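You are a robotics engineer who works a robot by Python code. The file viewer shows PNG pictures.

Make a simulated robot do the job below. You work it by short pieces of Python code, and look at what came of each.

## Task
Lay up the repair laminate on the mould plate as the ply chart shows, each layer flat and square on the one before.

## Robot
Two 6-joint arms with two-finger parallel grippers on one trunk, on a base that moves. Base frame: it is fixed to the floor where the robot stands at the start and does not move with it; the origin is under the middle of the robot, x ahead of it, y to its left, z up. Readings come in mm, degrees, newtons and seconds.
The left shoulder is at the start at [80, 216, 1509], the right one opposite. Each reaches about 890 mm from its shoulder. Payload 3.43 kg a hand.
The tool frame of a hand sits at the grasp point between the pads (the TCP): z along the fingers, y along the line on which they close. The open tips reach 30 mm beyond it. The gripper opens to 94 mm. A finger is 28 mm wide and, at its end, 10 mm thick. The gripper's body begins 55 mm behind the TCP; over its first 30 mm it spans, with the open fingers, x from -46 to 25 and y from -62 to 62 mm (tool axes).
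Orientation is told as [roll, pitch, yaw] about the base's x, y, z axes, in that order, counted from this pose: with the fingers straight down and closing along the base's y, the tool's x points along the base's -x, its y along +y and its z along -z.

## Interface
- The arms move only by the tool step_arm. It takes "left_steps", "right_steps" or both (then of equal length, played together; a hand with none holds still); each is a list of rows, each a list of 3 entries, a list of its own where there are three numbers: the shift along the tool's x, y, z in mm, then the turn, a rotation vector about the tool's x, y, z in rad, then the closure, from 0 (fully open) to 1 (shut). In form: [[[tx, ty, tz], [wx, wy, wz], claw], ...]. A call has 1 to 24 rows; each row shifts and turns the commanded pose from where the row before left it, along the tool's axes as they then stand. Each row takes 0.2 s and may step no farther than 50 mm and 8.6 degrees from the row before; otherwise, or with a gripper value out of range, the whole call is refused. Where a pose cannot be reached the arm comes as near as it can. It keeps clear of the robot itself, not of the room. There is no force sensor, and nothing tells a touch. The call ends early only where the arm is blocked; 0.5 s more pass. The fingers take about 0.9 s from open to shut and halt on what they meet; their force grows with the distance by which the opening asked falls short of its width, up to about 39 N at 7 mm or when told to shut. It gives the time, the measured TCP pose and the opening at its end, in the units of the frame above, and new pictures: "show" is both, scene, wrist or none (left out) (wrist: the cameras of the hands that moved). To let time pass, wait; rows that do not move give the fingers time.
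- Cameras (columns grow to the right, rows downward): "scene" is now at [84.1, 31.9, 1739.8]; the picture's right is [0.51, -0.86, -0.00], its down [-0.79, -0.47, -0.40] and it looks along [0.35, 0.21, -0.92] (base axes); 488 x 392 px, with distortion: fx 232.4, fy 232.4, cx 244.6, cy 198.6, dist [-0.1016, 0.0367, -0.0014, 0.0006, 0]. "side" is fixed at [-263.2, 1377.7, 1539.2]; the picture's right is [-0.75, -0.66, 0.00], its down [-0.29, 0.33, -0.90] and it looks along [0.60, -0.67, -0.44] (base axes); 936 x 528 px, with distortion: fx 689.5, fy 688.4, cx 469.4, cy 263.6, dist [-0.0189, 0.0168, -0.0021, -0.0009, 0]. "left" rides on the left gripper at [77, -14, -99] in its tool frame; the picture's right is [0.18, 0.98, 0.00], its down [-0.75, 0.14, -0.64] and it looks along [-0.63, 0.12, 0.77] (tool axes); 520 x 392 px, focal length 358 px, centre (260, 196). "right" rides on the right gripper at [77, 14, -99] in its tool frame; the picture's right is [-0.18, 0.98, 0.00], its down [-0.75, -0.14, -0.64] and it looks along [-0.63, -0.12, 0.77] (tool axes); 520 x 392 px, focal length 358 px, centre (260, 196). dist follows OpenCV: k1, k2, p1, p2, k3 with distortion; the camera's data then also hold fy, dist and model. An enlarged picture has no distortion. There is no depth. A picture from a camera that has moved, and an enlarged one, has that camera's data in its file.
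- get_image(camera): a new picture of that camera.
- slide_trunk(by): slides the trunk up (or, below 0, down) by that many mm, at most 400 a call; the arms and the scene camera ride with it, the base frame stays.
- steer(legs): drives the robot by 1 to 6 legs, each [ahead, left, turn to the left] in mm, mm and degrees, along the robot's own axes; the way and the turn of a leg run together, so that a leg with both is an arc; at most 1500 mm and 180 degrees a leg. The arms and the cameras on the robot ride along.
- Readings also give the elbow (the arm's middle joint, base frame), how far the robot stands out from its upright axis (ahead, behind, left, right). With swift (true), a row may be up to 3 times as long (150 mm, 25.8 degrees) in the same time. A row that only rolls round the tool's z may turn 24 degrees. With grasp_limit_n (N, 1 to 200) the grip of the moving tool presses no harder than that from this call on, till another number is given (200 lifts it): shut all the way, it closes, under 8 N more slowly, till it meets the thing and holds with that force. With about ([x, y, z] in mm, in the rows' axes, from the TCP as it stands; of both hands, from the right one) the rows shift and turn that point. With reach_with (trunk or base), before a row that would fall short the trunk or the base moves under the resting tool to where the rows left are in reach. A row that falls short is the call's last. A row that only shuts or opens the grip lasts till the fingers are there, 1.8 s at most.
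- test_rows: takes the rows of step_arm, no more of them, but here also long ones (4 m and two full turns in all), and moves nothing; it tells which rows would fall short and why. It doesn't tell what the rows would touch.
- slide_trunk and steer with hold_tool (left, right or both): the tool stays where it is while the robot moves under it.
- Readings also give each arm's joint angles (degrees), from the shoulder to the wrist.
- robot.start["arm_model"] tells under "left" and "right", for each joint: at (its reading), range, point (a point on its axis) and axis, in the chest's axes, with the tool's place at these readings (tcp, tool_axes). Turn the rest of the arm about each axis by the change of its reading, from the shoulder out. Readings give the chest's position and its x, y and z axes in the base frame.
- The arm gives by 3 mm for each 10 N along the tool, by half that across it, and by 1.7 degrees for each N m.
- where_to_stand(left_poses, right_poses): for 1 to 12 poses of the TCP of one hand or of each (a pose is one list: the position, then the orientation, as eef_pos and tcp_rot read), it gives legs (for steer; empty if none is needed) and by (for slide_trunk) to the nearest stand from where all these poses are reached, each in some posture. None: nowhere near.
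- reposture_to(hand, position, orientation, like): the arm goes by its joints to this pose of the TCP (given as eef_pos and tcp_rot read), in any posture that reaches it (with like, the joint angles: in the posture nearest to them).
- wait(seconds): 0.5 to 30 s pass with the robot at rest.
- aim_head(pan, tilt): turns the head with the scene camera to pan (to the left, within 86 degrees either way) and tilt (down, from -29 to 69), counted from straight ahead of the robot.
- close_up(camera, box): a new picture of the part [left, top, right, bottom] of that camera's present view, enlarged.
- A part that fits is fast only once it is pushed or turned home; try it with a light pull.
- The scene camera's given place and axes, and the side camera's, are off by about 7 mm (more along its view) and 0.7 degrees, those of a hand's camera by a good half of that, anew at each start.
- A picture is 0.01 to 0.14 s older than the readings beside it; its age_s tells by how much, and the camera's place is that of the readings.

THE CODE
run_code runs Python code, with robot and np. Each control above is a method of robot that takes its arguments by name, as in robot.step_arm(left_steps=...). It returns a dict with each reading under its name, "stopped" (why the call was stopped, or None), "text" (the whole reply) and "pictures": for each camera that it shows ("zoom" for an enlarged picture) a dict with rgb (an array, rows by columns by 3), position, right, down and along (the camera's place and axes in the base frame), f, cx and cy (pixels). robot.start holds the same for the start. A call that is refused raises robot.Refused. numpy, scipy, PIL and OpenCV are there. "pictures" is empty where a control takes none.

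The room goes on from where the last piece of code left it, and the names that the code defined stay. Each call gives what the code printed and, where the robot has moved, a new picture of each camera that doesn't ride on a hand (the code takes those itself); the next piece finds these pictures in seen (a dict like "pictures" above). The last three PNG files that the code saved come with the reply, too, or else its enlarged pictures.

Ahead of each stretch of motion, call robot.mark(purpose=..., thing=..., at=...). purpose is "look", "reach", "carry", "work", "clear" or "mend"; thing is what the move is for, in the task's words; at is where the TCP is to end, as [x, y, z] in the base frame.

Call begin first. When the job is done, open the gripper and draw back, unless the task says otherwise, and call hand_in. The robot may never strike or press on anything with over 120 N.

Request:
begin()

```text
The code runs in /workdir/runs/start0.
time_s: 0.0
left_eef_pos: [445.2, 481.9, 1069.4]
left_tcp_rot: [0.0, 0.0, -0.1]
left_gripper_width: 94.2
left_joint angles: [36.1, 18.0, 0.0, 96.8, 0.0, -114.8, -36.1]
left_elbow: [202.1, 304.0, 1176.8]
right_eef_pos: [577.7, -342.1, 1069.2]
right_tcp_rot: [0.1, 0.0, 0.0]
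right_gripper_width: 94.0
right_joint angles: [14.3, 27.8, 0.0, 81.4, 0.0, -109.2, -14.3]
right_elbow: [274.5, -265.3, 1203.0]
trunk travel left (down, up): [-840.0, 0.0]
robot x, y, heading: [-0.4, -2.0, 0.0]
stands out: [624.0, 332.0, 543.0, 405.0]
chest position: [0.9, 1.0, 1508.3]
chest axes: [[1.0, 0.0, -0.0002], [0.0, 1.0, 0.0], [0.0002, 0.0, 1.0]]
head pan, tilt: [30.7, 66.2]
at 0 s; pictures: scene, side
```

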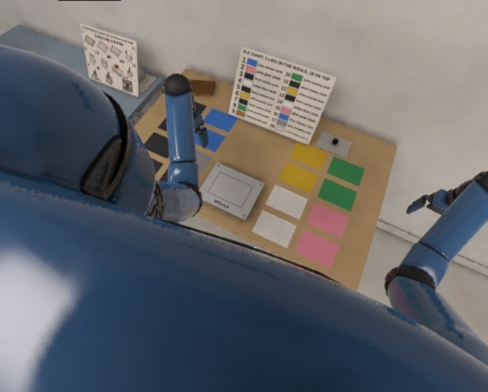

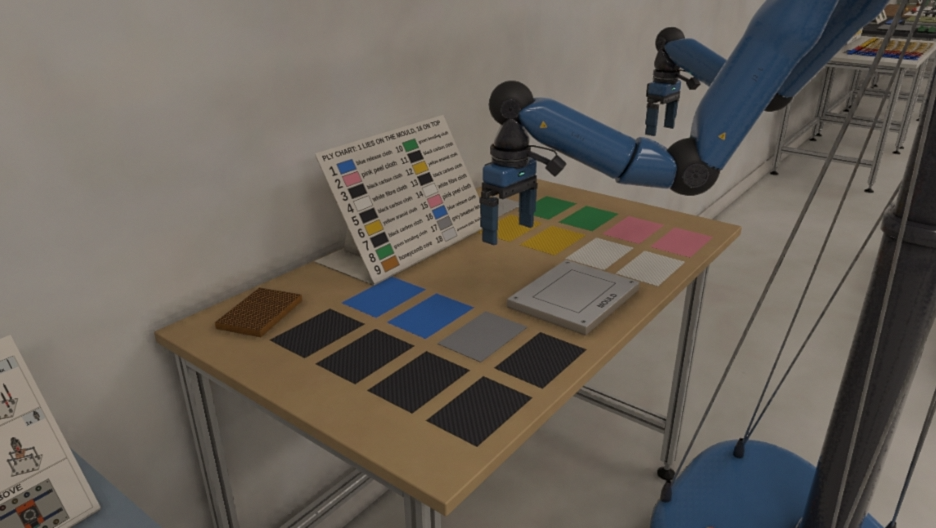

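```python
from PIL import Image
import json
print(robot.start.keys())
for k,v in robot.start.items():
    if k!='pictures': print(k, v)
for c,p in robot.start['pictures'].items():
    print(c,{k:(v if k!='rgb' else v.shape) for k,v in p.items()})
r=robot.close_up(camera='scene',box=[225,40,345,145]); Image.fromarray(r['pictures']['zoom']['rgb']).save('a.png')
r=robot.close_up(camera='side',box=[305,105,505,290]); Image.fromarray(r['pictures']['zoom']['rgb']).save('b.png')
r=robot.close_up(camera='scene',box=[130,60,400,300]); Image.fromarray(r['pictures']['zoom']['rgb']).save('c.png')
print({k:(v if k!='rgb' else v.shape) for k,v in r['pictures']['zoom'].items()})
```

```text
dict_keys(['stopped', 'text', 'time_s', 'left_eef_pos', 'left_tcp_rot', 'left_gripper_width', 'left_joint angles', 'left_elbow', 'right_eef_pos', 'right_tcp_rot', 'right_gripper_width', 'right_joint angles', 'right_elbow', 'trunk travel left (down, up)', 'robot x, y, heading', 'stands out', 'chest position', 'chest axes', 'head pan, tilt', 'pictures', 'arm_model'])
stopped None
text time_s: 0.0
left_eef_pos: [445.2, 481.9, 1069.4]
left_tcp_rot: [0.0, 0.0, -0.1]
left_gripper_width: 94.2
left_joint angles: [36.1, 18.0, 0.0, 96.8, 0.0, -114.8, -36.1]
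left_elbow: [202.1, 304.0, 1176.8]
right_eef_pos: [577.7, -342.1, 1069.2]
right_tcp_rot: [0.1, 0.0, 0.0]
right_gripper_width: 94.0
right_joint angles: [14.3, 27.8, 0.0, 81.4, 0.0, -109.2, -14.3]
right_elbow: [274.5, -265.3, 1203.0]
trunk travel left (down, up): [-840.0, 0.0]
robot x, y, heading: [-0.4, -2.0, 0.0]
stands out: [624.0, 332.0, 543.0, 405.0]
chest position: [0.9, 1.0, 1508.3]
chest axes: [[1.0, 0.0, -0.0002], [0.0, 1.0, 0.0], [0.0002, 0.0, 1.0]]
head pan, tilt: [30.7, 66.2]
time_s 0.0
left_eef_pos [445.2, 481.9, 1069.4]
left_tcp_rot [0.0, 0.0, -0.1]
left_gripper_width 94.2
left_joint angles [36.1, 18.0, 0.0, 96.8, 0.0, -114.8, -36.1]
left_elbow [202.1, 304.0, 1176.8]
right_eef_pos [577.7, -342.1, 1069.2]
right_tcp_rot [0.1, 0.0, 0.0]
right_gripper_width 94.0
right_joint angles [14.3, 27.8, 0.0, 81.4, 0.0, -109.2, -14.3]
right_elbow [274.5, -265.3, 1203.0]
trunk travel left (down, up) [-840.0, 0.0]
robot x, y, heading [-0.4, -2.0, 0.0]
stands out [624.0, 332.0, 543.0, 405.0]
chest position [0.9, 1.0, 1508.3]
chest axes [[1.0, 0.0, -0.0002], [0.0, 1.0, 0.0], [0.0002, 0.0, 1.0]]
head pan, tilt [30.7, 66.2]
arm_model {'left': {'at': [36.08, 18.03, 0.0, 96.76, 0.0, -114.79, -36.08], 'range': [[-107.0, 107.0], [-66.0, 124.0], [0.0, 0.0], [2.0, 147.0], [-164.0, 164.0], [-115.0, 115.0], [-172.0, 172.0]], 'point': [[79.6, 215.6, 102.1], [79.6, 215.6, 0.2], [106.8, 235.4, -103.1], [198.8, 302.4, -332.9], [285.9, 365.8, -323.9], [444.3, 481.3, -233.3], [444.3, 481.3, -303.3]], 'axis': [[-0.0002, 0.0, 1.0], [0.5889, -0.8082, 0.0001], [0.0, 0.0, 0.0], [0.5889, -0.8082, 0.0001], [-0.7336, -0.5346, -0.4195], [0.5889, -0.8082, 0.0001], [-0.0003, -0.0001, 1.0]], 'slides': [False, False, False, False, False, False, False], 'tcp': [444.4, 481.3, -438.3], 'tool_axes': [[-1.0, 0.0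, -0.0003], [0.0, 1.0, 0.0001], [0.0003, 0.0001, -1.0]]}, 'right': {'at': [14.33, 27.8, 0.0, 81.36, 0.0, -109.16, -14.32], 'range': [[-107.0, 107.0], [-66.0, 124.0], [0.0, 0.0], [2.0, 147.0], [-164.0, 164.0], [-115.0, 115.0], [-172.0, 172.0]], 'point': [[79.6, -215.7, 102.1], [79.6, -215.7, 0.2], [128.8, -228.2, -95.9], [275.2, -265.6, -303.1], [380.0, -292.3, -304.7], [577.6, -342.8, -233.8], [577.6, -342.8, -303.8]], 'axis': [[0.0002, 0.0, -1.0], [-0.2474, -0.9689, -0.0001], [0.0, 0.0, 0.0], [-0.2474, -0.9689, -0.0001], [0.9152, -0.2337, 0.3284], [-0.2474, -0.9689, 0.0], [0.0003, 0.0, -1.0]], 'slides': [False, False, False, False, False, False, False], 'tcp': [577.6, -342.8, -438.8], 'tool_axes': [[-1.0, 0.0001, -0.0003], [0.0001, 1.0, 0.0], [0.0003, 0.0, -1.0]]}}
scene {'position': array([  84.1,   31.9, 1739.8]), 'right': array([ 5.107e-01, -8.597e-01, -1.000e-04]), 'down': array([-0.7867, -0.4673, -0.4035]), 'along': array([ 0.3468,  0.2062, -0.915 ]), 'f': 232.4, 'cx': 244.6, 'cy': 198.6, 'fy': 232.4, 'dist': array([-0.1016,  0.0367, -0.0014,  0.0006,  0.    ]), 'model': 'radial', 'age_s': 0.019, 'rgb': (392, 488, 3)}
right {'position': array([ 500.9, -328.4, 1167.7]), 'right': array([1.854e-01, 9.827e-01, 7.000e-04]), 'down': array([ 0.7526, -0.1425,  0.6428]), 'along': array([ 0.6317, -0.1186, -0.766 ]), 'f': 358.5, 'cx': 260.0, 'cy': 196.0, 'age_s': 0.025, 'rgb': (392, 520, 3)}
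left {'position': array([ 365.3,  467.4, 1169.9]), 'right': array([-1.843e-01,  9.829e-01,  1.000e-04]), 'down': array([0.7535, 0.1412, 0.642 ]), 'along': array([ 0.6311,  0.1184, -0.7666]), 'f': 358.5, 'cx': 260.0, 'cy': 196.0, 'age_s': 0.051, 'rgb': (392, 520, 3)}
side {'position': array([-263.2, 1377.7, 1539.2]), 'right': array([-0.747 , -0.6648,  0.    ]), 'down': array([-0.2937,  0.33  , -0.8971]), 'along': array([ 0.5964, -0.6701, -0.4418]), 'f': 689.5, 'cx': 469.4, 'cy': 263.6, 'fy': 688.4, 'dist': array([-0.0189,  0.0168, -0.0021, -0.0009,  0.    ]), 'model': 'radial', 'age_s': 0.043, 'rgb': (528, 936, 3)}
{'position': array([  84.1,   31.9, 1739.8]), 'right': array([ 5.107e-01, -8.597e-01, -1.000e-04]), 'down': array([-0.7867, -0.4673, -0.4035]), 'along': array([ 0.3468,  0.2062, -0.915 ]), 'f': 357.7, 'cx': 209.8, 'cy': 226.2, 'age_s': 0.019, 'rgb': (392, 488, 3)}
at 0 s; pictures: a.png, b.png, c.png
```

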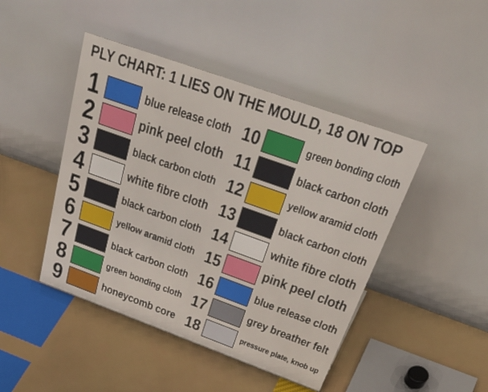

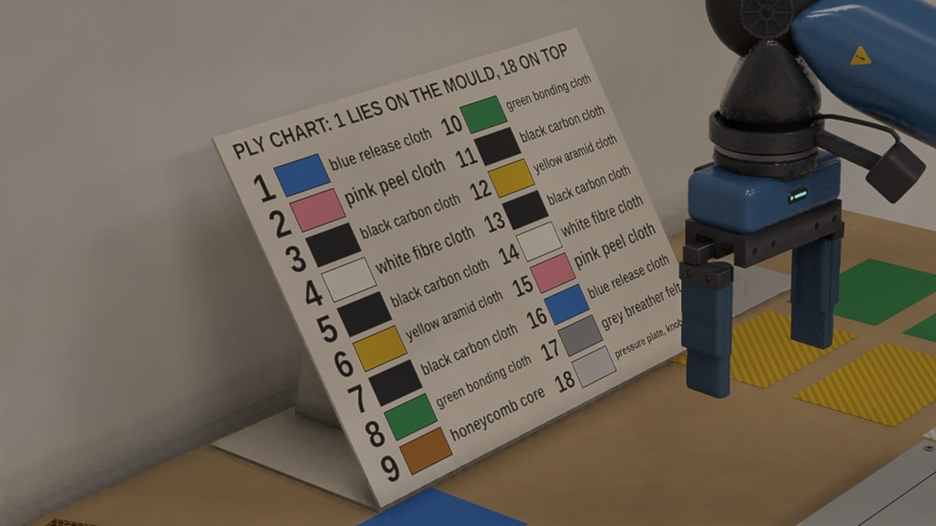

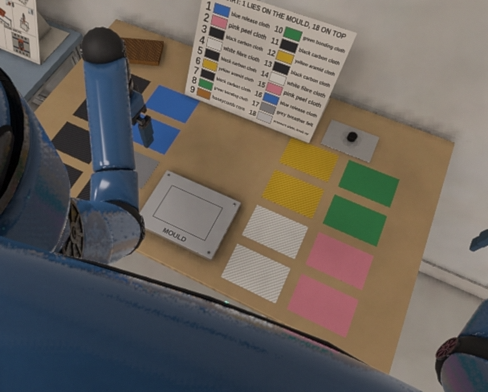

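```python
def sv(p,n,s=1):
    im=Image.fromarray(p['rgb'])
    if s!=1: im=im.resize((int(im.width*s),int(im.height*s)),Image.LANCZOS)
    im.save(n)
def cu(cam,box): return robot.close_up(camera=cam,box=box)['pictures']['zoom']
S0=robot.start['pictures']
sv(S0['left'],'a.png',2)
z1=cu('side',[200,250,620,480]); sv(z1,'b.png')
z2=cu('side',[470,170,750,340]); sv(z2,'c.png')
```

```text
at 0 s; pictures: a.png, b.png, c.png
```

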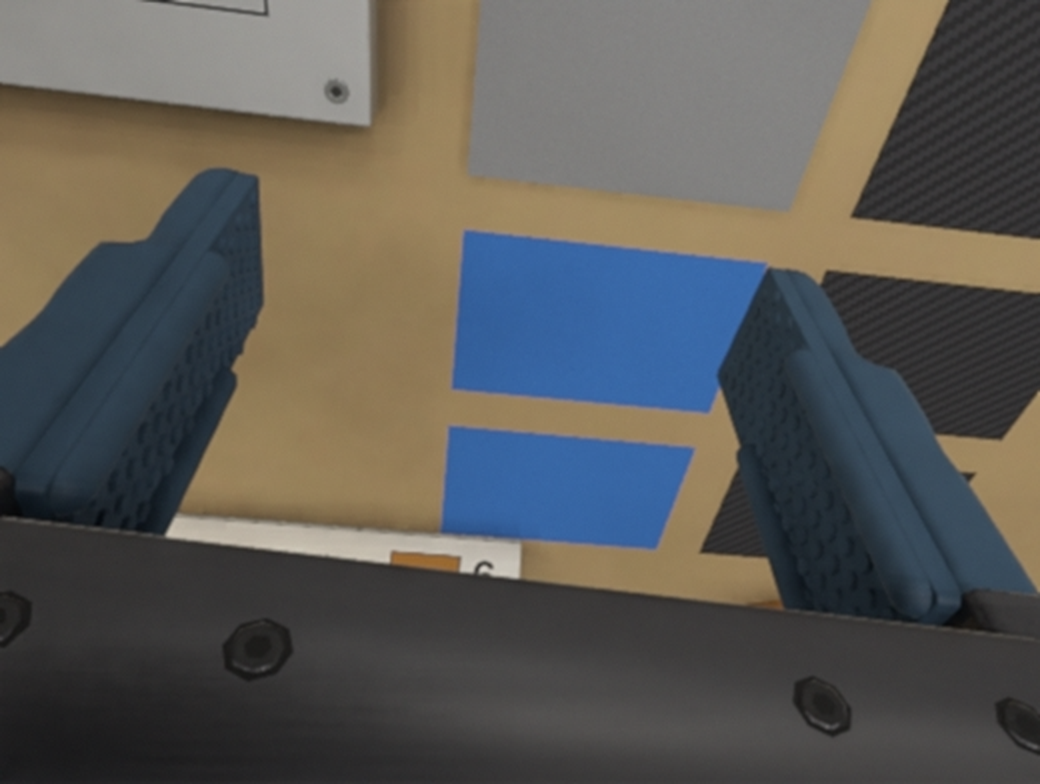

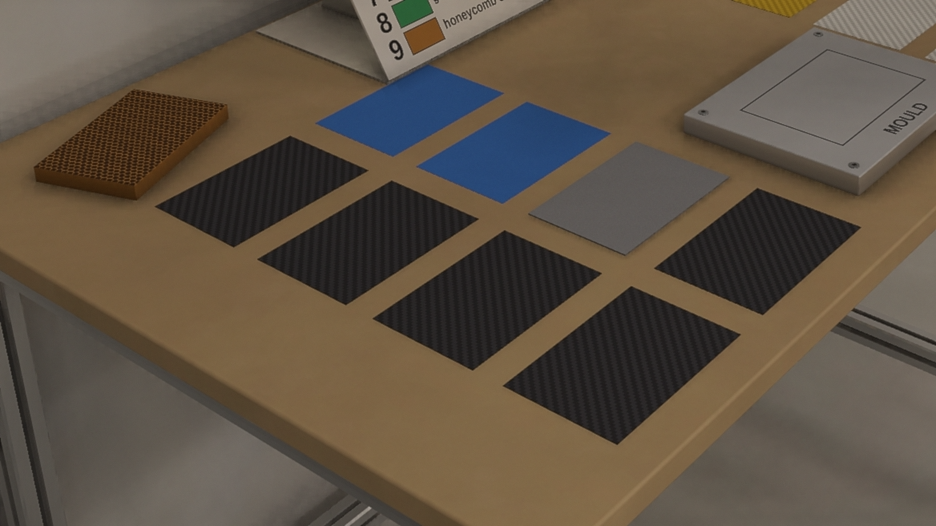

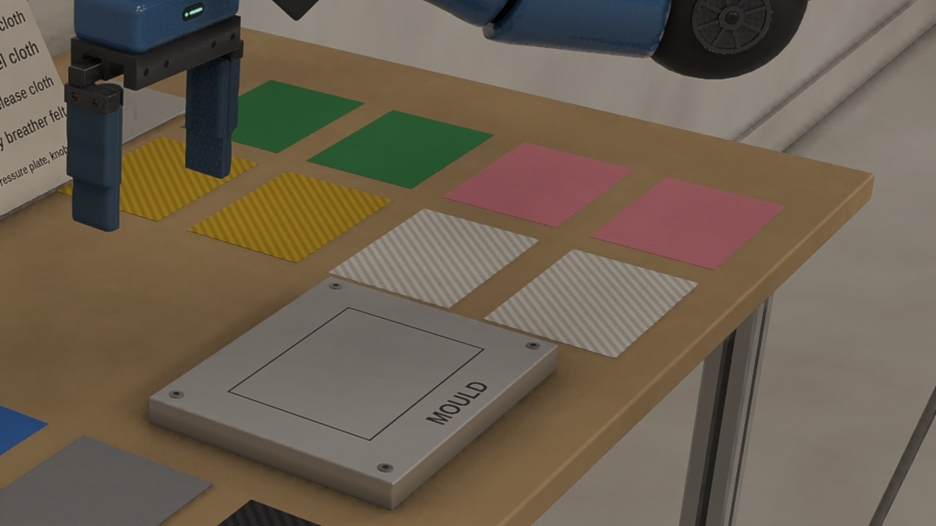

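```python
z3=cu('scene',[70,15,150,105]); sv(z3,'a.png',2)
z4=cu('scene',[190,150,280,230]); sv(z4,'b.png',2)
z5=cu('scene',[245,120,385,275]); sv(z5,'c.png',2)
```

```text
at 0 s; pictures: a.png, b.png, c.png
```

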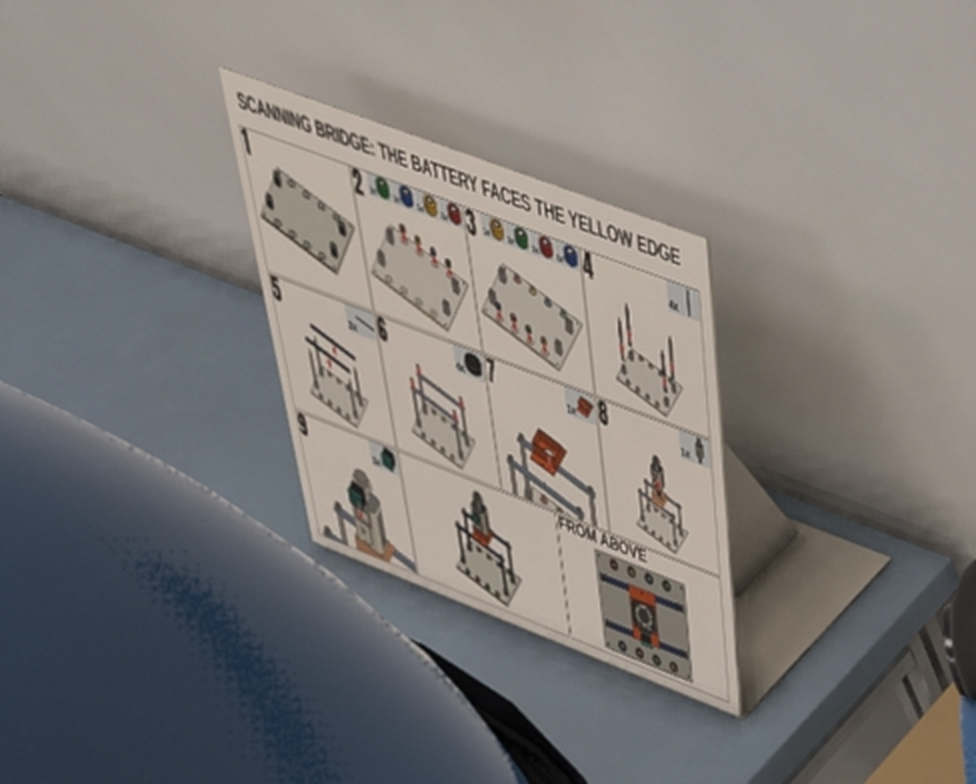

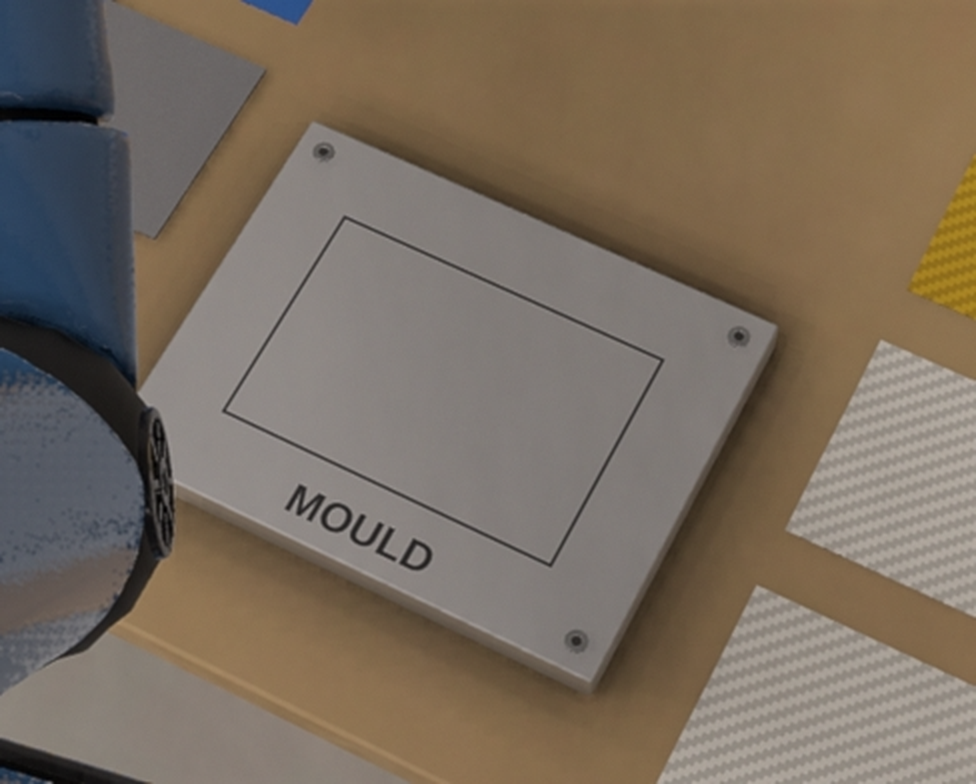

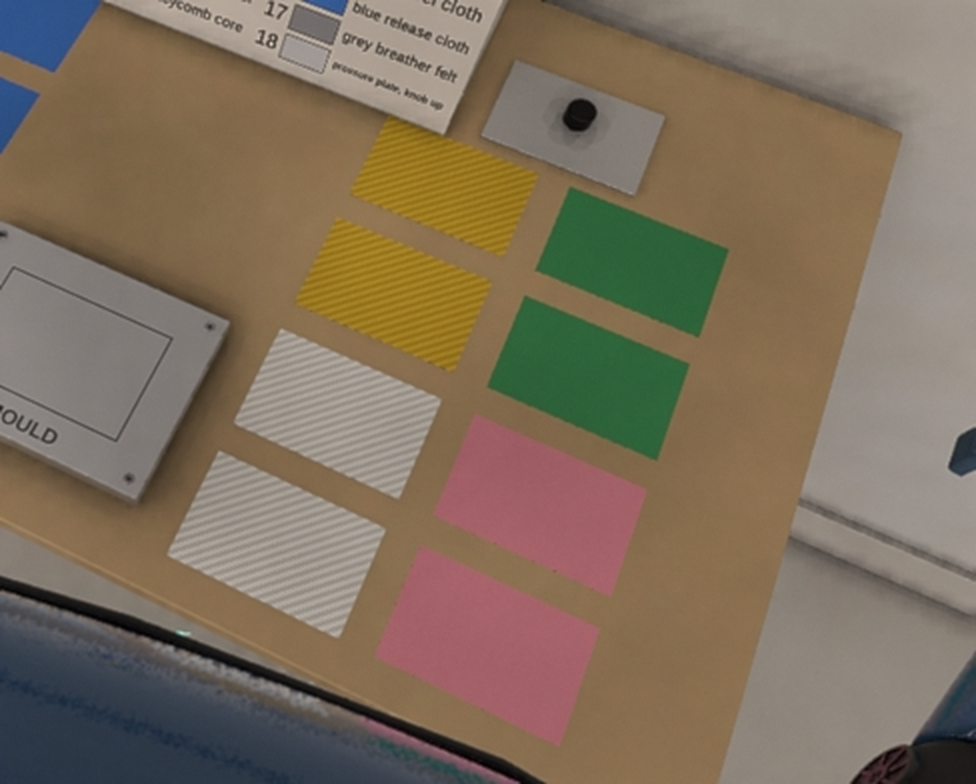

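```python
import cv2
from scipy.spatial.transform import Rotation as Rot
from scipy.optimize import least_squares
np.set_printoptions(precision=1,suppress=True,linewidth=160)
def ray(p,u,v):
    fx=p['f']; fy=p.get('fy',fx)
    if 'dist' in p and p['dist'] is not None:
        K=np.array([[fx,0,p['cx']],[0,fy,p['cy']],[0,0,1]])
        x,y=cv2.undistortPoints(np.array([[[u,v]]],float),K,np.array(p['dist'])).ravel()
    else: x,y=(u-p['cx'])/fx,(v-p['cy'])/fy
    d=x*np.array(p['right'])+y*np.array(p['down'])+np.array(p['along'])
    return np.array(p['position'],float),d/np.linalg.norm(d)
def proj(p,X):
    X=np.atleast_2d(X)-p['position']
    c=np.stack([X@p['right'],X@p['down'],X@p['along']],1)
    x=c[:,0]/c[:,2];y=c[:,1]/c[:,2]
    if 'dist' in p and p['dist'] is not None:
        k1,k2,p1,p2,k3=p['dist'];r2=x*x+y*y;g=1+k1*r2+k2*r2*r2+k3*r2**3
        x,y=x*g+2*p1*x*y+p2*(r2+2*x*x),y*g+p1*(r2+2*y*y)+2*p2*x*y
    return np.stack([p['f']*x+p['cx'],p.get('fy',p['f'])*y+p['cy']],1)
def onz(p,u,v,z):
    o,d=ray(p,u,v); return o+d*(z-o[2])/d[2]
def tri(obs):
    A=np.zeros((3,3));b=np.zeros(3);R=[]
    for p,u,v in obs:
        o,d=ray(p,u,v);M=np.eye(3)-np.outer(d,d);A+=M;b+=M@o;R.append((o,M))
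    X=np.linalg.solve(A,b)
    return X,np.array([np.linalg.norm(M@(X-o)) for o,M in R])
L0=S0['left']
def h(p,u,v): return (p,u/2,v/2)
print('outline')
for a,b in [((345,217),(228,392)),((663,360),(349,308)),((551,565),(484,349)),((223,411),(370,440))]:
    print(*tri([h(z4,*a),(z2,*b)]))
print('FL w/ left',*tri([h(z4,345,217),(z2,228,392),h(L0,268,14)]),*tri([h(z4,345,217),h(L0,268,14)]),*tri([(z2,228,392),h(L0,268,14)]))
print('cloth')
for a,b in [((219,452),(484,319)),((385,529),(575,249)),((340,636),(698,284)),((167,553),(617,358)),((599,629),(666,176)),((560,745),(784,208)),((728,248),(271,79)),((699,337),(363,102))]:
    print(*tri([h(z5,*a),(z2,*b)]))
print('left')
for a,b in [((464,231),(611,133)),((453,388),(526,102)),((767,263),(502,204)),((710,412),(417,166)),((469,176),(636,142)),((789,211),(529,213)),((851,216),(504,231)),((449,427),(503,93))]:
    print(*tri([h(L0,*a),(z1,*b)]))
```

```text
outline
[461.3 381.  864.6] [8.4 8.4]
[472.2 224.2 863.7] [8.5 8.5]
[366.3 217.1 864.1] [7.8 7.8]
[354.9 373.8 865.3] [7.8 7.8]
FL w/ left [456.  382.6 865.3] [12.6  4.7  8.2] [456.  382.9 872.1] [10.2 10.2] [448.6 384.8 865.1] [1.1 1.1]
cloth
[409.2 141.2 843.5] [7.5 7.5]
[419.2  -9.5 843.5] [7.9 7.9]
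[321.2 -17.1 841.9] [8.1 8.1]
[308.6 134.6 844.6] [8.6 8.6]
[ 433.3 -191.9  841.7] [6.6 6.6]
[ 334.2 -199.8  838.8] [7.2 7.2]
[ 821.8 -164.9  842.5] [10.1 10.1]
[ 723.2 -173.   840.9] [8.4 8.4]
left
[532.6 470.4 847.3] [1.3 1.3]
[633.3 477.7 846.5] [2. 2.]
[520.1 623.  849.8] [1.9 1.9]
[618.9 629.  850.9] [2.7 2.7]
[504.  468.9 848.1] [1.2 1.2]
[490.7 620.8 852.3] [1.7 1.7]
[488.5 652.  850.9] [1.5 1.5]
[663.2 479.  846.7] [2.8 2.8]
at 0 s; pictures: none, as the robot has not moved
```

```python
ZT=848
def rect(P):
    P=np.array(P)[:,:2]; c=P.mean(0)
    # order: far-left, far-right, near-right, near-left
    ey=((P[0]-P[1])+(P[3]-P[2]))/2; ex=((P[0]-P[3])+(P[1]-P[2]))/2
    return c, np.linalg.norm(ey),np.linalg.norm(ex),np.degrees(np.arctan2(-ey[0],ey[1])),np.degrees(np.arctan2(ex[1],ex[0]))
def pr(n,P):
    c,a,b,t,t2=rect(P); print(f'{n:8s} c=({c[0]:.1f},{c[1]:.1f}) {a:.1f}x{b:.1f} yaw {t:.1f} {t2:.1f}')
side1={'blueF':[(316,123),(424,63),(503,93),(393,156)],'blueN':[(417,166),(526,102),(611,133),(502,204)],'grey':[(529,213),(636,142),(729,177),(624,254)],
'k5':[(654,268),(757,188),(861,227),(762,315)],'k1':[(154,206),(290,136),(368,170),(234,247)],'k2':[(257,259),(391,181),(479,218),(346,305)],'k3':[(372,319),(504,231),(602,273),(472,370)],'k4':[(503,385),(631,286),(741,334),(618,444)]}
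for n,q in side1.items(): pr(n,[onz(z1,*a,ZT) for a in q])
pr('core',[onz(z1,*a,ZT+15) for a in [(34,166),(133,89),(228,104),(135,185)]])
print('core h', onz(z1,135,199,ZT), onz(z1,135,185,ZT+15))
pr('mould',[onz(z2,*a,ZT+20) for a in [(228,392),(349,308),(484,349),(370,440)]])
sc={'whiteN':[(219,452),(385,529),(340,636),(167,553)],'whiteF':[(281,329),(442,399),(400,498),(234,423)],'yelN':[(338,218),(491,281),(455,372),(296,302)],'yelF':[(390,114),(537,173),(504,256),(350,192)],
'pinkN':[(420,546),(599,629),(560,745),(376,657)],'pinkF':[(476,415),(647,488),(612,596),(435,515)],'greenN':[(525,296),(690,364),(657,461),(487,386)],'greenF':[(569,187),(728,248),(699,337),(536,270)],'plate':[(515,60),(665,116),(635,193),(482,133)]}
for n,q in sc.items(): pr(n,[onz(z5,a[0]/2,a[1]/2,ZT) for a in q])
pr('mouldsc',[onz(z4,a[0]/2,a[1]/2,ZT+20) for a in [(345,217),(663,360),(551,565),(223,411)]])
print('knob',onz(z5,580/2,112/2,ZT+28))
sd=S0['side']
print('table corners',onz(sd,445,503,ZT),onz(sd,741,226,ZT),onz(sd,155,332,ZT))
print('chart bottom',onz(z1,387,80,ZT),onz(z5,445/2,133/2,ZT))
sv(cu('side',[600,300,936,528]),'a.png')
sv(cu('side',[205,275,325,345]),'b.png')
sv(cu('scene',[312,125,360,165]),'c.png',2)
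```

```text
blueF    c=(701.8,560.0) 147.8x100.1 yaw 4.9 4.4
blueN    c=(574.1,550.3) 148.6x98.8 yaw 3.9 4.4
grey     c=(448.8,538.9) 148.1x98.4 yaw 3.5 4.4
k5       c=(320.8,530.1) 149.5x99.3 yaw 3.9 4.3
k1       c=(689.2,738.4) 148.9x99.1 yaw 3.7 4.6
k2       c=(562.5,728.6) 149.4x99.0 yaw 3.9 5.0
k3       c=(435.6,719.2) 149.4x98.8 yaw 3.8 4.9
k4       c=(308.6,708.5) 149.2x99.8 yaw 3.9 4.6
core     c=(826.7,773.1) 147.2x99.4 yaw 23.2 24.2
core h [755.5 821.  848. ] [752.2 820.8 863. ]
mould    c=(399.8,307.9) 154.2x103.8 yaw 3.7 5.2
whiteN   c=(371.2,64.4) 151.3x98.6 yaw 4.1 4.0
whiteF   c=(500.9,72.8) 151.7x100.8 yaw 4.2 4.2
yelN     c=(631.3,81.7) 150.7x100.0 yaw 3.8 4.8
yelF     c=(762.5,91.4) 151.2x101.1 yaw 3.5 4.5
pinkN    c=(382.7,-117.4) 150.6x99.6 yaw 4.2 4.4
pinkF    c=(513.3,-109.2) 150.5x101.2 yaw 4.3 4.3
greenN   c=(642.8,-100.1) 151.4x100.8 yaw 3.7 3.7
greenF   c=(773.4,-90.9) 151.1x101.2 yaw 4.2 4.5
plate    c=(887.9,11.8) 152.3x99.4 yaw 3.9 4.0
mouldsc  c=(420.6,301.3) 157.4x106.7 yaw 3.9 4.0
knob [879.4  12.6 876. ]
table corners [213.  891.3 848. ] [ 294.6 -294.8  848. ] [918.  944.5 848. ]
chart bottom [759.4 538.3 848. ] [815.1 114.8 848. ]
at 0 s; pictures: a.png, b.png, c.png
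```

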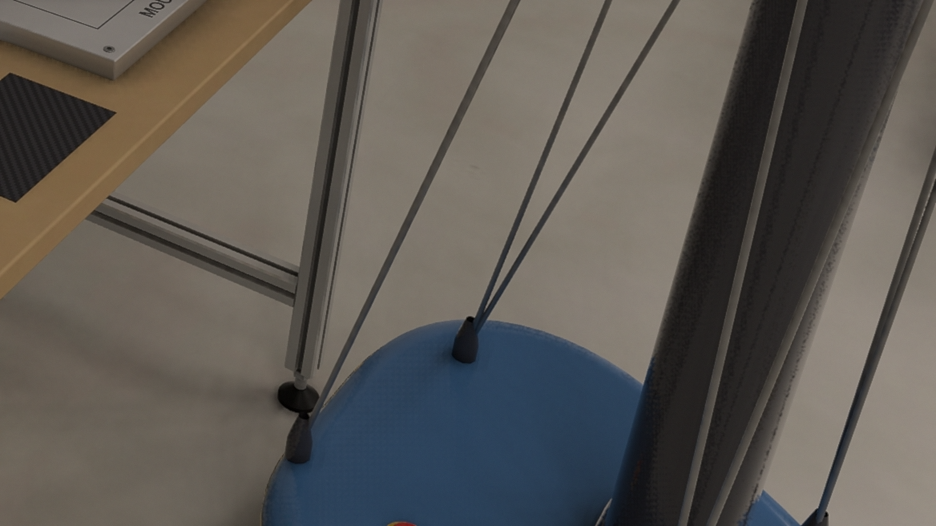

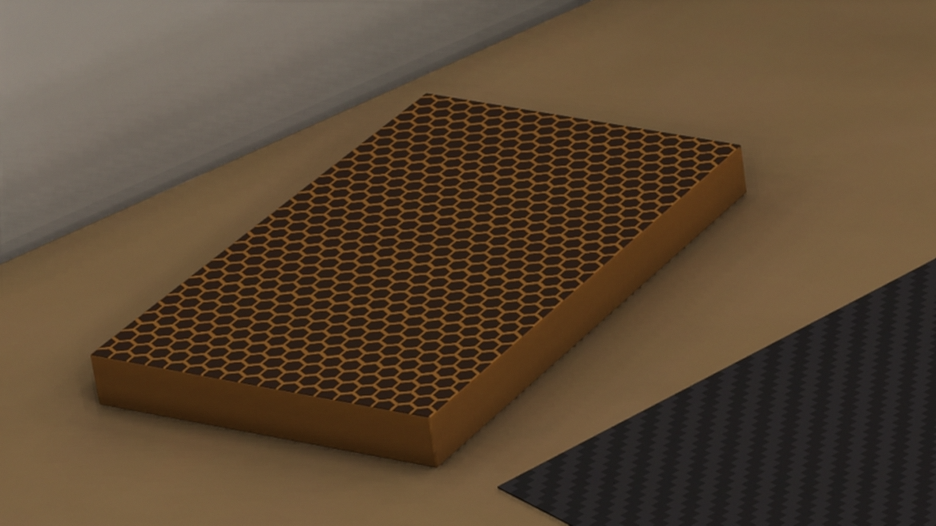

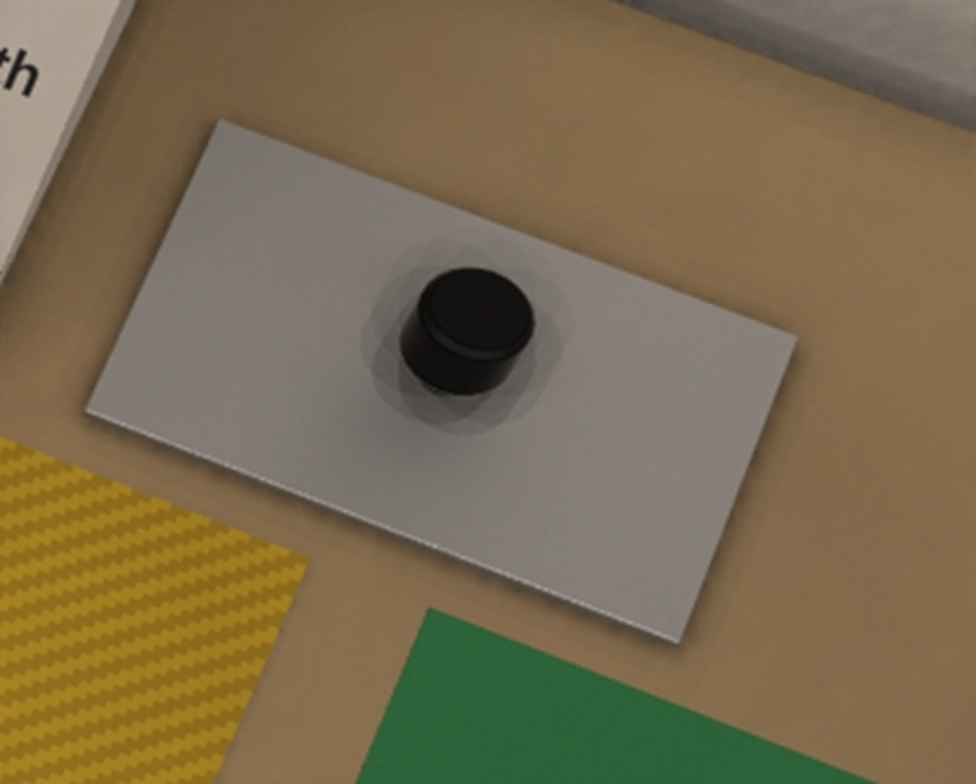

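```python
z6=cu('side',[205,275,325,345])
for zt in (845,848,851):
    b=[onz(z6,*a,zt) for a in [(100,403),(437,467),(746,193)]]
    print(zt,np.linalg.norm(b[0]-b[1]),np.linalg.norm(b[2]-b[1]))
for hh in (12,15,18,20):
    print(hh,onz(z6,431,417,ZT+hh),onz(z6,437,467,ZT))
z7=cu('side',[600,300,936,528])
for zz in (150,200,250,300,350):
    print(zz,[onz(z7,*a,zz)[:2] for a in [(299,455),(465,355),(820,527)]])
print('table foot',onz(z7,298,398,10))
TH=np.radians(4.2); U=np.array([np.cos(TH),np.sin(TH),0]); V=np.array([-np.sin(TH),np.cos(TH),0]); Z=np.array([0,0,1.])
M0=np.array([403,305,0.])
def W(u,v,z): return M0+u*U+v*V+z*Z
def T(p): 
    d=np.array([p[0],p[1],0])-M0; return np.array([d@U,d@V])
def P6(u,v,z,yaw=4.2): return [*map(float,W(u,v,z)),0,0,yaw]
for nm,l,r in [('near',[P6(0,0,880),P6(0,0,960),P6(195,230,878),P6(-62,410,878)],[P6(0,0,880),P6(0,0,960),P6(195,-410,878),P6(-62,-230,878)]),
   ('all',[P6(0,0,880),P6(0,0,960),P6(325,230,878),P6(325,410,878),P6(-62,230,878)],[P6(0,0,880),P6(0,0,960),P6(325,-410,878),P6(-62,-230,878)]),
   ('rig',[P6(0,0,910),P6(460,435,870)],[P6(0,0,940),P6(450,-320,890)])]:
    try: print(nm,robot.where_to_stand(left_poses=l,right_poses=r)['text'])
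    except Exception as e: print(nm,e)
```

```text
845 99.37792067447677 147.8005623638983
848 98.94845688590945 147.1618391038987
851 98.51899309734213 146.5231158438991
12 [756.3 818.8 860. ] [752.8 821.2 848. ]
15 [751.8 821.2 863. ] [752.8 821.2 848. ]
18 [747.3 823.7 866. ] [752.8 821.2 848. ]
20 [744.3 825.3 868. ] [752.8 821.2 848. ]
150 [array([257.6,  -7.1]), array([ 179.5, -305. ]), array([-229.3, -296.4])]
200 [array([238.8,  42.7]), array([ 163.6, -244.4]), array([-230.5, -236.1])]
250 [array([220.1,  92.6]), array([ 147.6, -183.9]), array([-231.8, -175.9])]
300 [array([201.3, 142.4]), array([ 131.7, -123.3]), array([-233. , -115.6])]
350 [array([182.6, 192.3]), array([115.8, -62.7]), array([-234.2,  -55.4])]
table foot [ 359.9 -240.7   10. ]
near legs: [[75.0, 225.0, 0.0]]
by: 0.0
all legs: None
by: None
rig legs: None
by: None
at 0 s; pictures: scene, side, 013_zoom.png, 014_zoom.png
```

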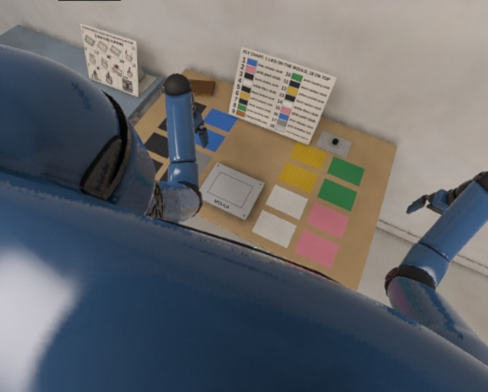

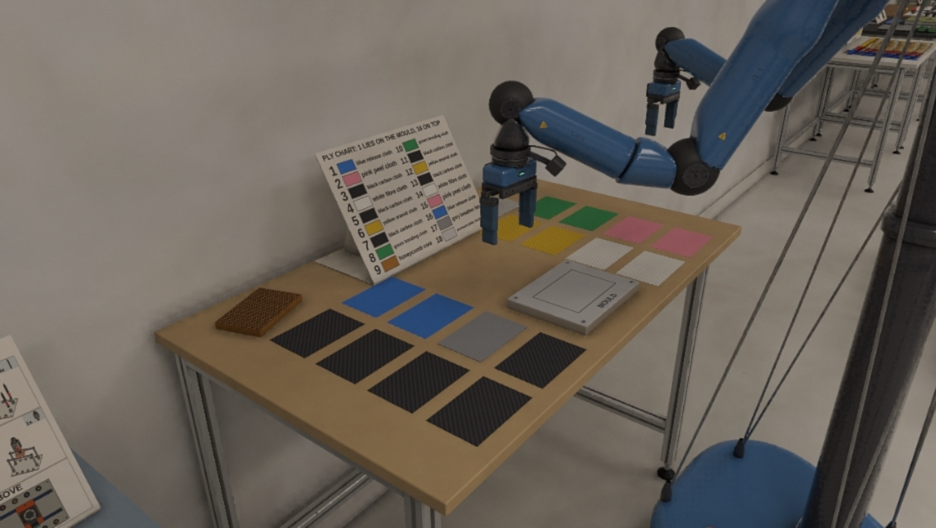

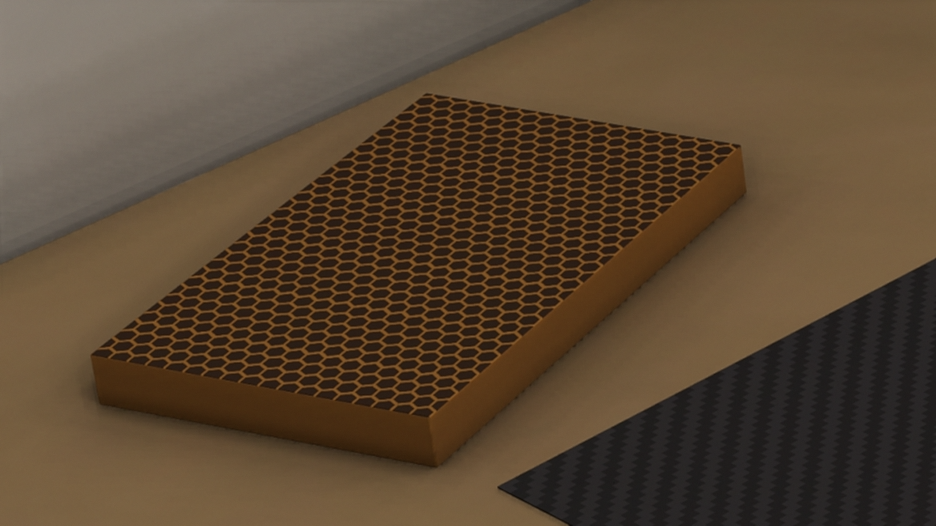

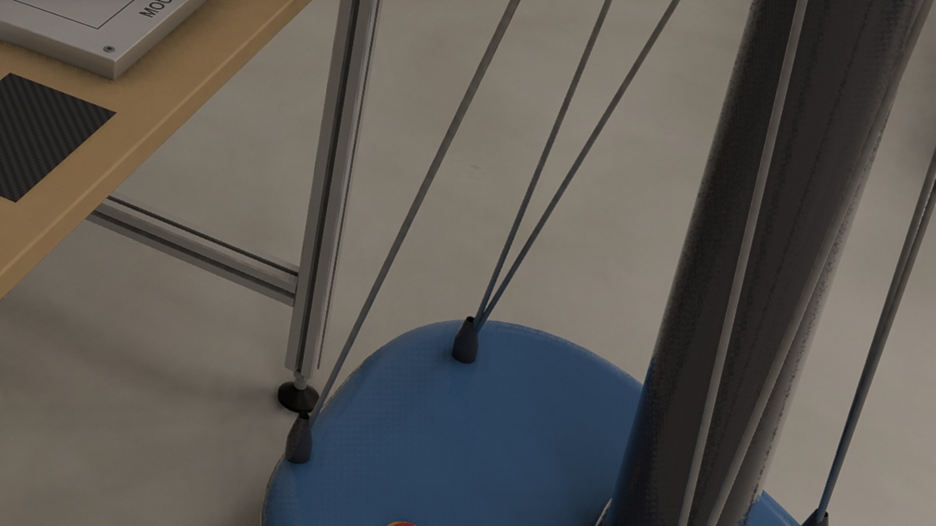

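```python
def ony(p,u,v,y):
    o,d=ray(p,u,v); return o+d*(y-o[1])/d[1]
for a in [(313,425),(400,238),(516,0)]: print('cable',ony(z7,*a,0))
for a in [(810,250),(856,150),(880,100)]: print('cable sd',ony(sd,*a,0))
for a in [(612,500),(755,0),(770,480),(930,20)]: print('pole',ony(z7,*a,0))
sv(cu('side',[560,0,936,400]),'a.png')
AM=robot.start['arm_model']
def fk(side,q):
    m=AM[side]; Rm=np.eye(3); t=np.zeros(3); pts=[]
    for i in range(7):
        p=np.array(m['point'][i]); pts.append(Rm@p+t)
        ax=np.array(m['axis'][i])
        if np.linalg.norm(ax)<.5: continue
        Ri=Rot.from_rotvec(ax/np.linalg.norm(ax)*np.radians(q[i]-m['at'][i])).as_matrix()
        t=Rm@(p-Ri@p)+t; Rm=Rm@Ri
    return Rm@np.array(m['tcp'])+t, Rm@np.array(m['tool_axes']).T, pts
# vertical-tool workspace: (radial distance, drop)
res=[]
for a in np.arange(-66,124,1.):
    for e in np.arange(2,147.1,1.):
        if a+e>115: continue
        p,_,_=fk('left',[0,a,0,e,0,-(a+e),0]); res.append((p[0]-79.6,p[2]))
res=np.array(res)
for r in range(100,700,40):
    s=res[np.abs(res[:,0]-r)<4]
    if len(s): print(r,s[:,1].min().round(),s[:,1].max().round())
```

```text
cable [244.6   0.  210.5]
cable [187.7  -0.  508.1]
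cable [124.1   0.  818.3]
cable sd [ 53.3   0.  958.2]
cable sd [  17.2    0.  1171.1]
cable sd [  -0.2    0.  1264.9]
pole [-67.8   0.  312. ]
pole [-65.2   0.  888.8]
pole [-187.2    0.   421.6]
pole [-186.2    0.   915.7]
100 -882.0 -452.0
140 -875.0 -431.0
180 -865.0 -446.0
220 -853.0 -459.0
260 -839.0 -466.0
300 -821.0 -468.0
340 -800.0 -466.0
380 -775.0 -461.0
420 -747.0 -449.0
460 -713.0 -432.0
500 -675.0 -410.0
540 -629.0 -380.0
580 -572.0 -339.0
620 -500.0 72.0
660 -398.0 -14.0
at 0 s; pictures: a.png
```

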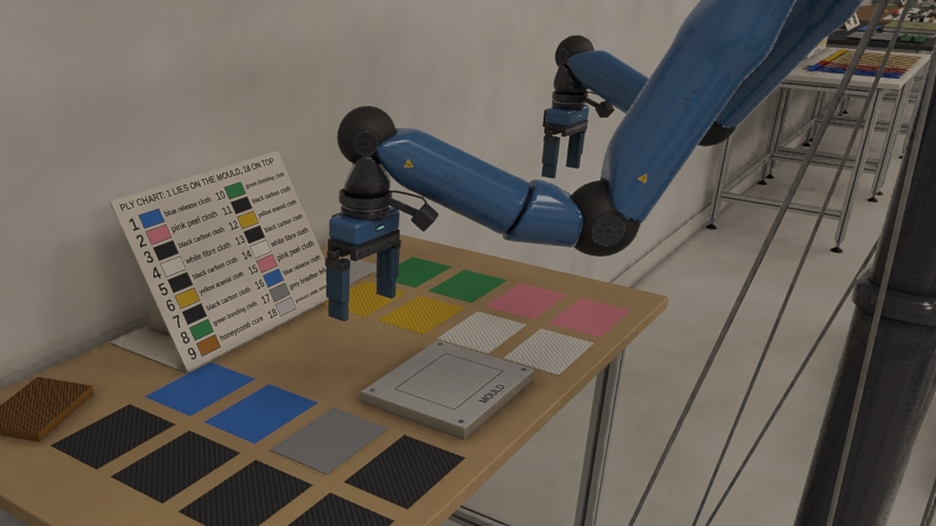

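```python
tgt=W(-316,0,0); d=Rot.from_euler('z',-2.1,degrees=True).apply(tgt)
print(tgt,d)
robot.mark(purpose='reach',thing='blue release cloth',at=[505.,795.,1069.])
r=robot.steer(legs=[[float(d[0]),float(d[1]),4.2]]); print(r['text'])
robot.mark(purpose='look',thing='mould plate',at=r['left_eef_pos'])
r=robot.aim_head(pan=0,tilt=64); print(r['text']); R1=r
```

```text
[ 87.8 281.9   0. ] [ 98.1 278.4   0. ]
time_s: 2.6
left_eef_pos: [498.4, 795.0, 1068.4]
left_tcp_rot: [-0.1, 0.0, 4.3]
left_gripper_width: 94.2
left_joint angles: [36.1, 18.0, 0.0, 96.8, 0.0, -114.8, -36.1]
left_elbow: [265.5, 596.1, 1173.4]
right_eef_pos: [691.8, -16.9, 1069.7]
right_tcp_rot: [-0.1, 0.0, 4.3]
right_gripper_width: 94.0
right_joint angles: [14.3, 27.8, 0.0, 81.4, 0.0, -109.2, -14.3]
right_elbow: [384.0, 35.0, 1206.4]
trunk travel left (down, up): [-840.0, 0.0]
robot x, y, heading: [88.4, 282.8, 4.2]
stands out: [625.0, 401.0, 546.0, 403.0]
chest position: [90.3, 282.4, 1509.4]
chest axes: [[0.9972, 0.0748, -0.0009], [-0.0748, 0.9972, -0.0021], [0.0007, 0.0022, 1.0]]
head pan, tilt: [30.7, 66.2]
time_s: 3.9
left_eef_pos: [497.6, 793.1, 1069.0]
left_tcp_rot: [0.0, 0.0, 4.3]
left_gripper_width: 94.2
left_joint angles: [36.1, 18.0, 0.0, 96.8, 0.0, -114.8, -36.1]
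left_elbow: [265.5, 596.1, 1173.4]
right_eef_pos: [693.3, -19.1, 1069.5]
right_tcp_rot: [0.0, 0.0, 4.3]
right_gripper_width: 94.0
right_joint angles: [14.3, 27.8, 0.0, 81.4, 0.0, -109.2, -14.3]
right_elbow: [383.1, 37.0, 1204.8]
trunk travel left (down, up): [-840.0, 0.0]
robot x, y, heading: [88.3, 282.4, 4.2]
stands out: [625.0, 401.0, 544.0, 404.0]
chest position: [91.1, 280.1, 1509.7]
chest axes: [[0.9972, 0.0744, -0.0003], [-0.0744, 0.9972, -0.0004], [0.0003, 0.0004, 1.0]]
head pan, tilt: [0.1, 64.1]
at 4 s; pictures: scene, side
```

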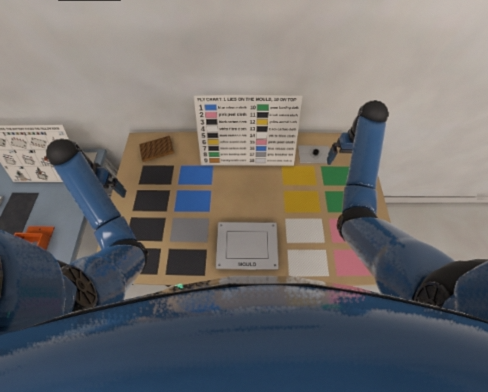

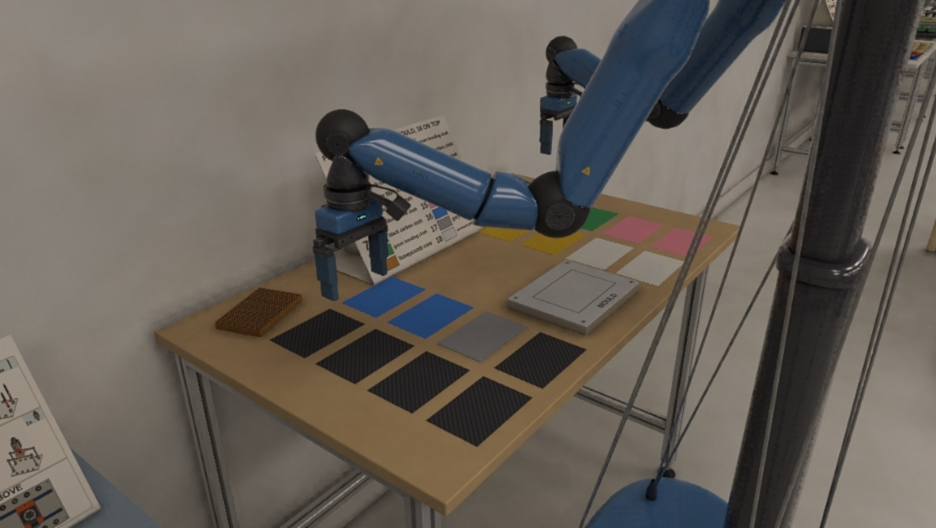

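```python
rl=robot.get_image(camera='left'); L1=rl['pictures']['left']; print(rl['text'])
rr=robot.get_image(camera='right'); Rr1=rr['pictures']['right']
for p in (L1,Rr1): print({k:(np.round(v,4).tolist() if k!='rgb' else v.shape) for k,v in p.items()})
zs1=cu('scene',[120,120,290,290]); zs2=cu('scene',[210,120,380,290])
sv(L1,'a.png',2); sv(Rr1,'b.png',2); sv(zs1,'c.png',2)
print({k:(np.round(v,4).tolist() if k!='rgb' else v.shape) for k,v in zs1.items()})
```

```text
taken
{'position': [419.7, 771.8, 1168.7], 'right': [-0.2568, 0.9665, 0.0019], 'down': [0.7409, 0.1956, 0.6426], 'along': [0.6206, 0.1664, -0.7663], 'f': 358.5, 'cx': 260.0, 'cy': 196.0, 'age_s': 0.034, 'rgb': (392, 520, 3)}
{'position': [612.7, -10.1, 1167.5], 'right': [0.1099, 0.994, -0.0012], 'down': [0.762, -0.0835, 0.6422], 'along': [0.6381, -0.0715, -0.7666], 'f': 358.5, 'cx': 260.0, 'cy': 196.0, 'age_s': 0.042, 'rgb': (392, 520, 3)}
{'position': [185.4, 287.2, 1742.1], 'right': [0.0755, -0.9971, 0.0004], 'down': [-0.8969, -0.0681, -0.437], 'along': [0.4358, 0.0327, -0.8995], 'f': 514.2, 'cx': 336.7, 'cy': 180.2, 'age_s': 0.036, 'rgb': (392, 488, 3)}
at 4 s; pictures: a.png, b.png, c.png
```

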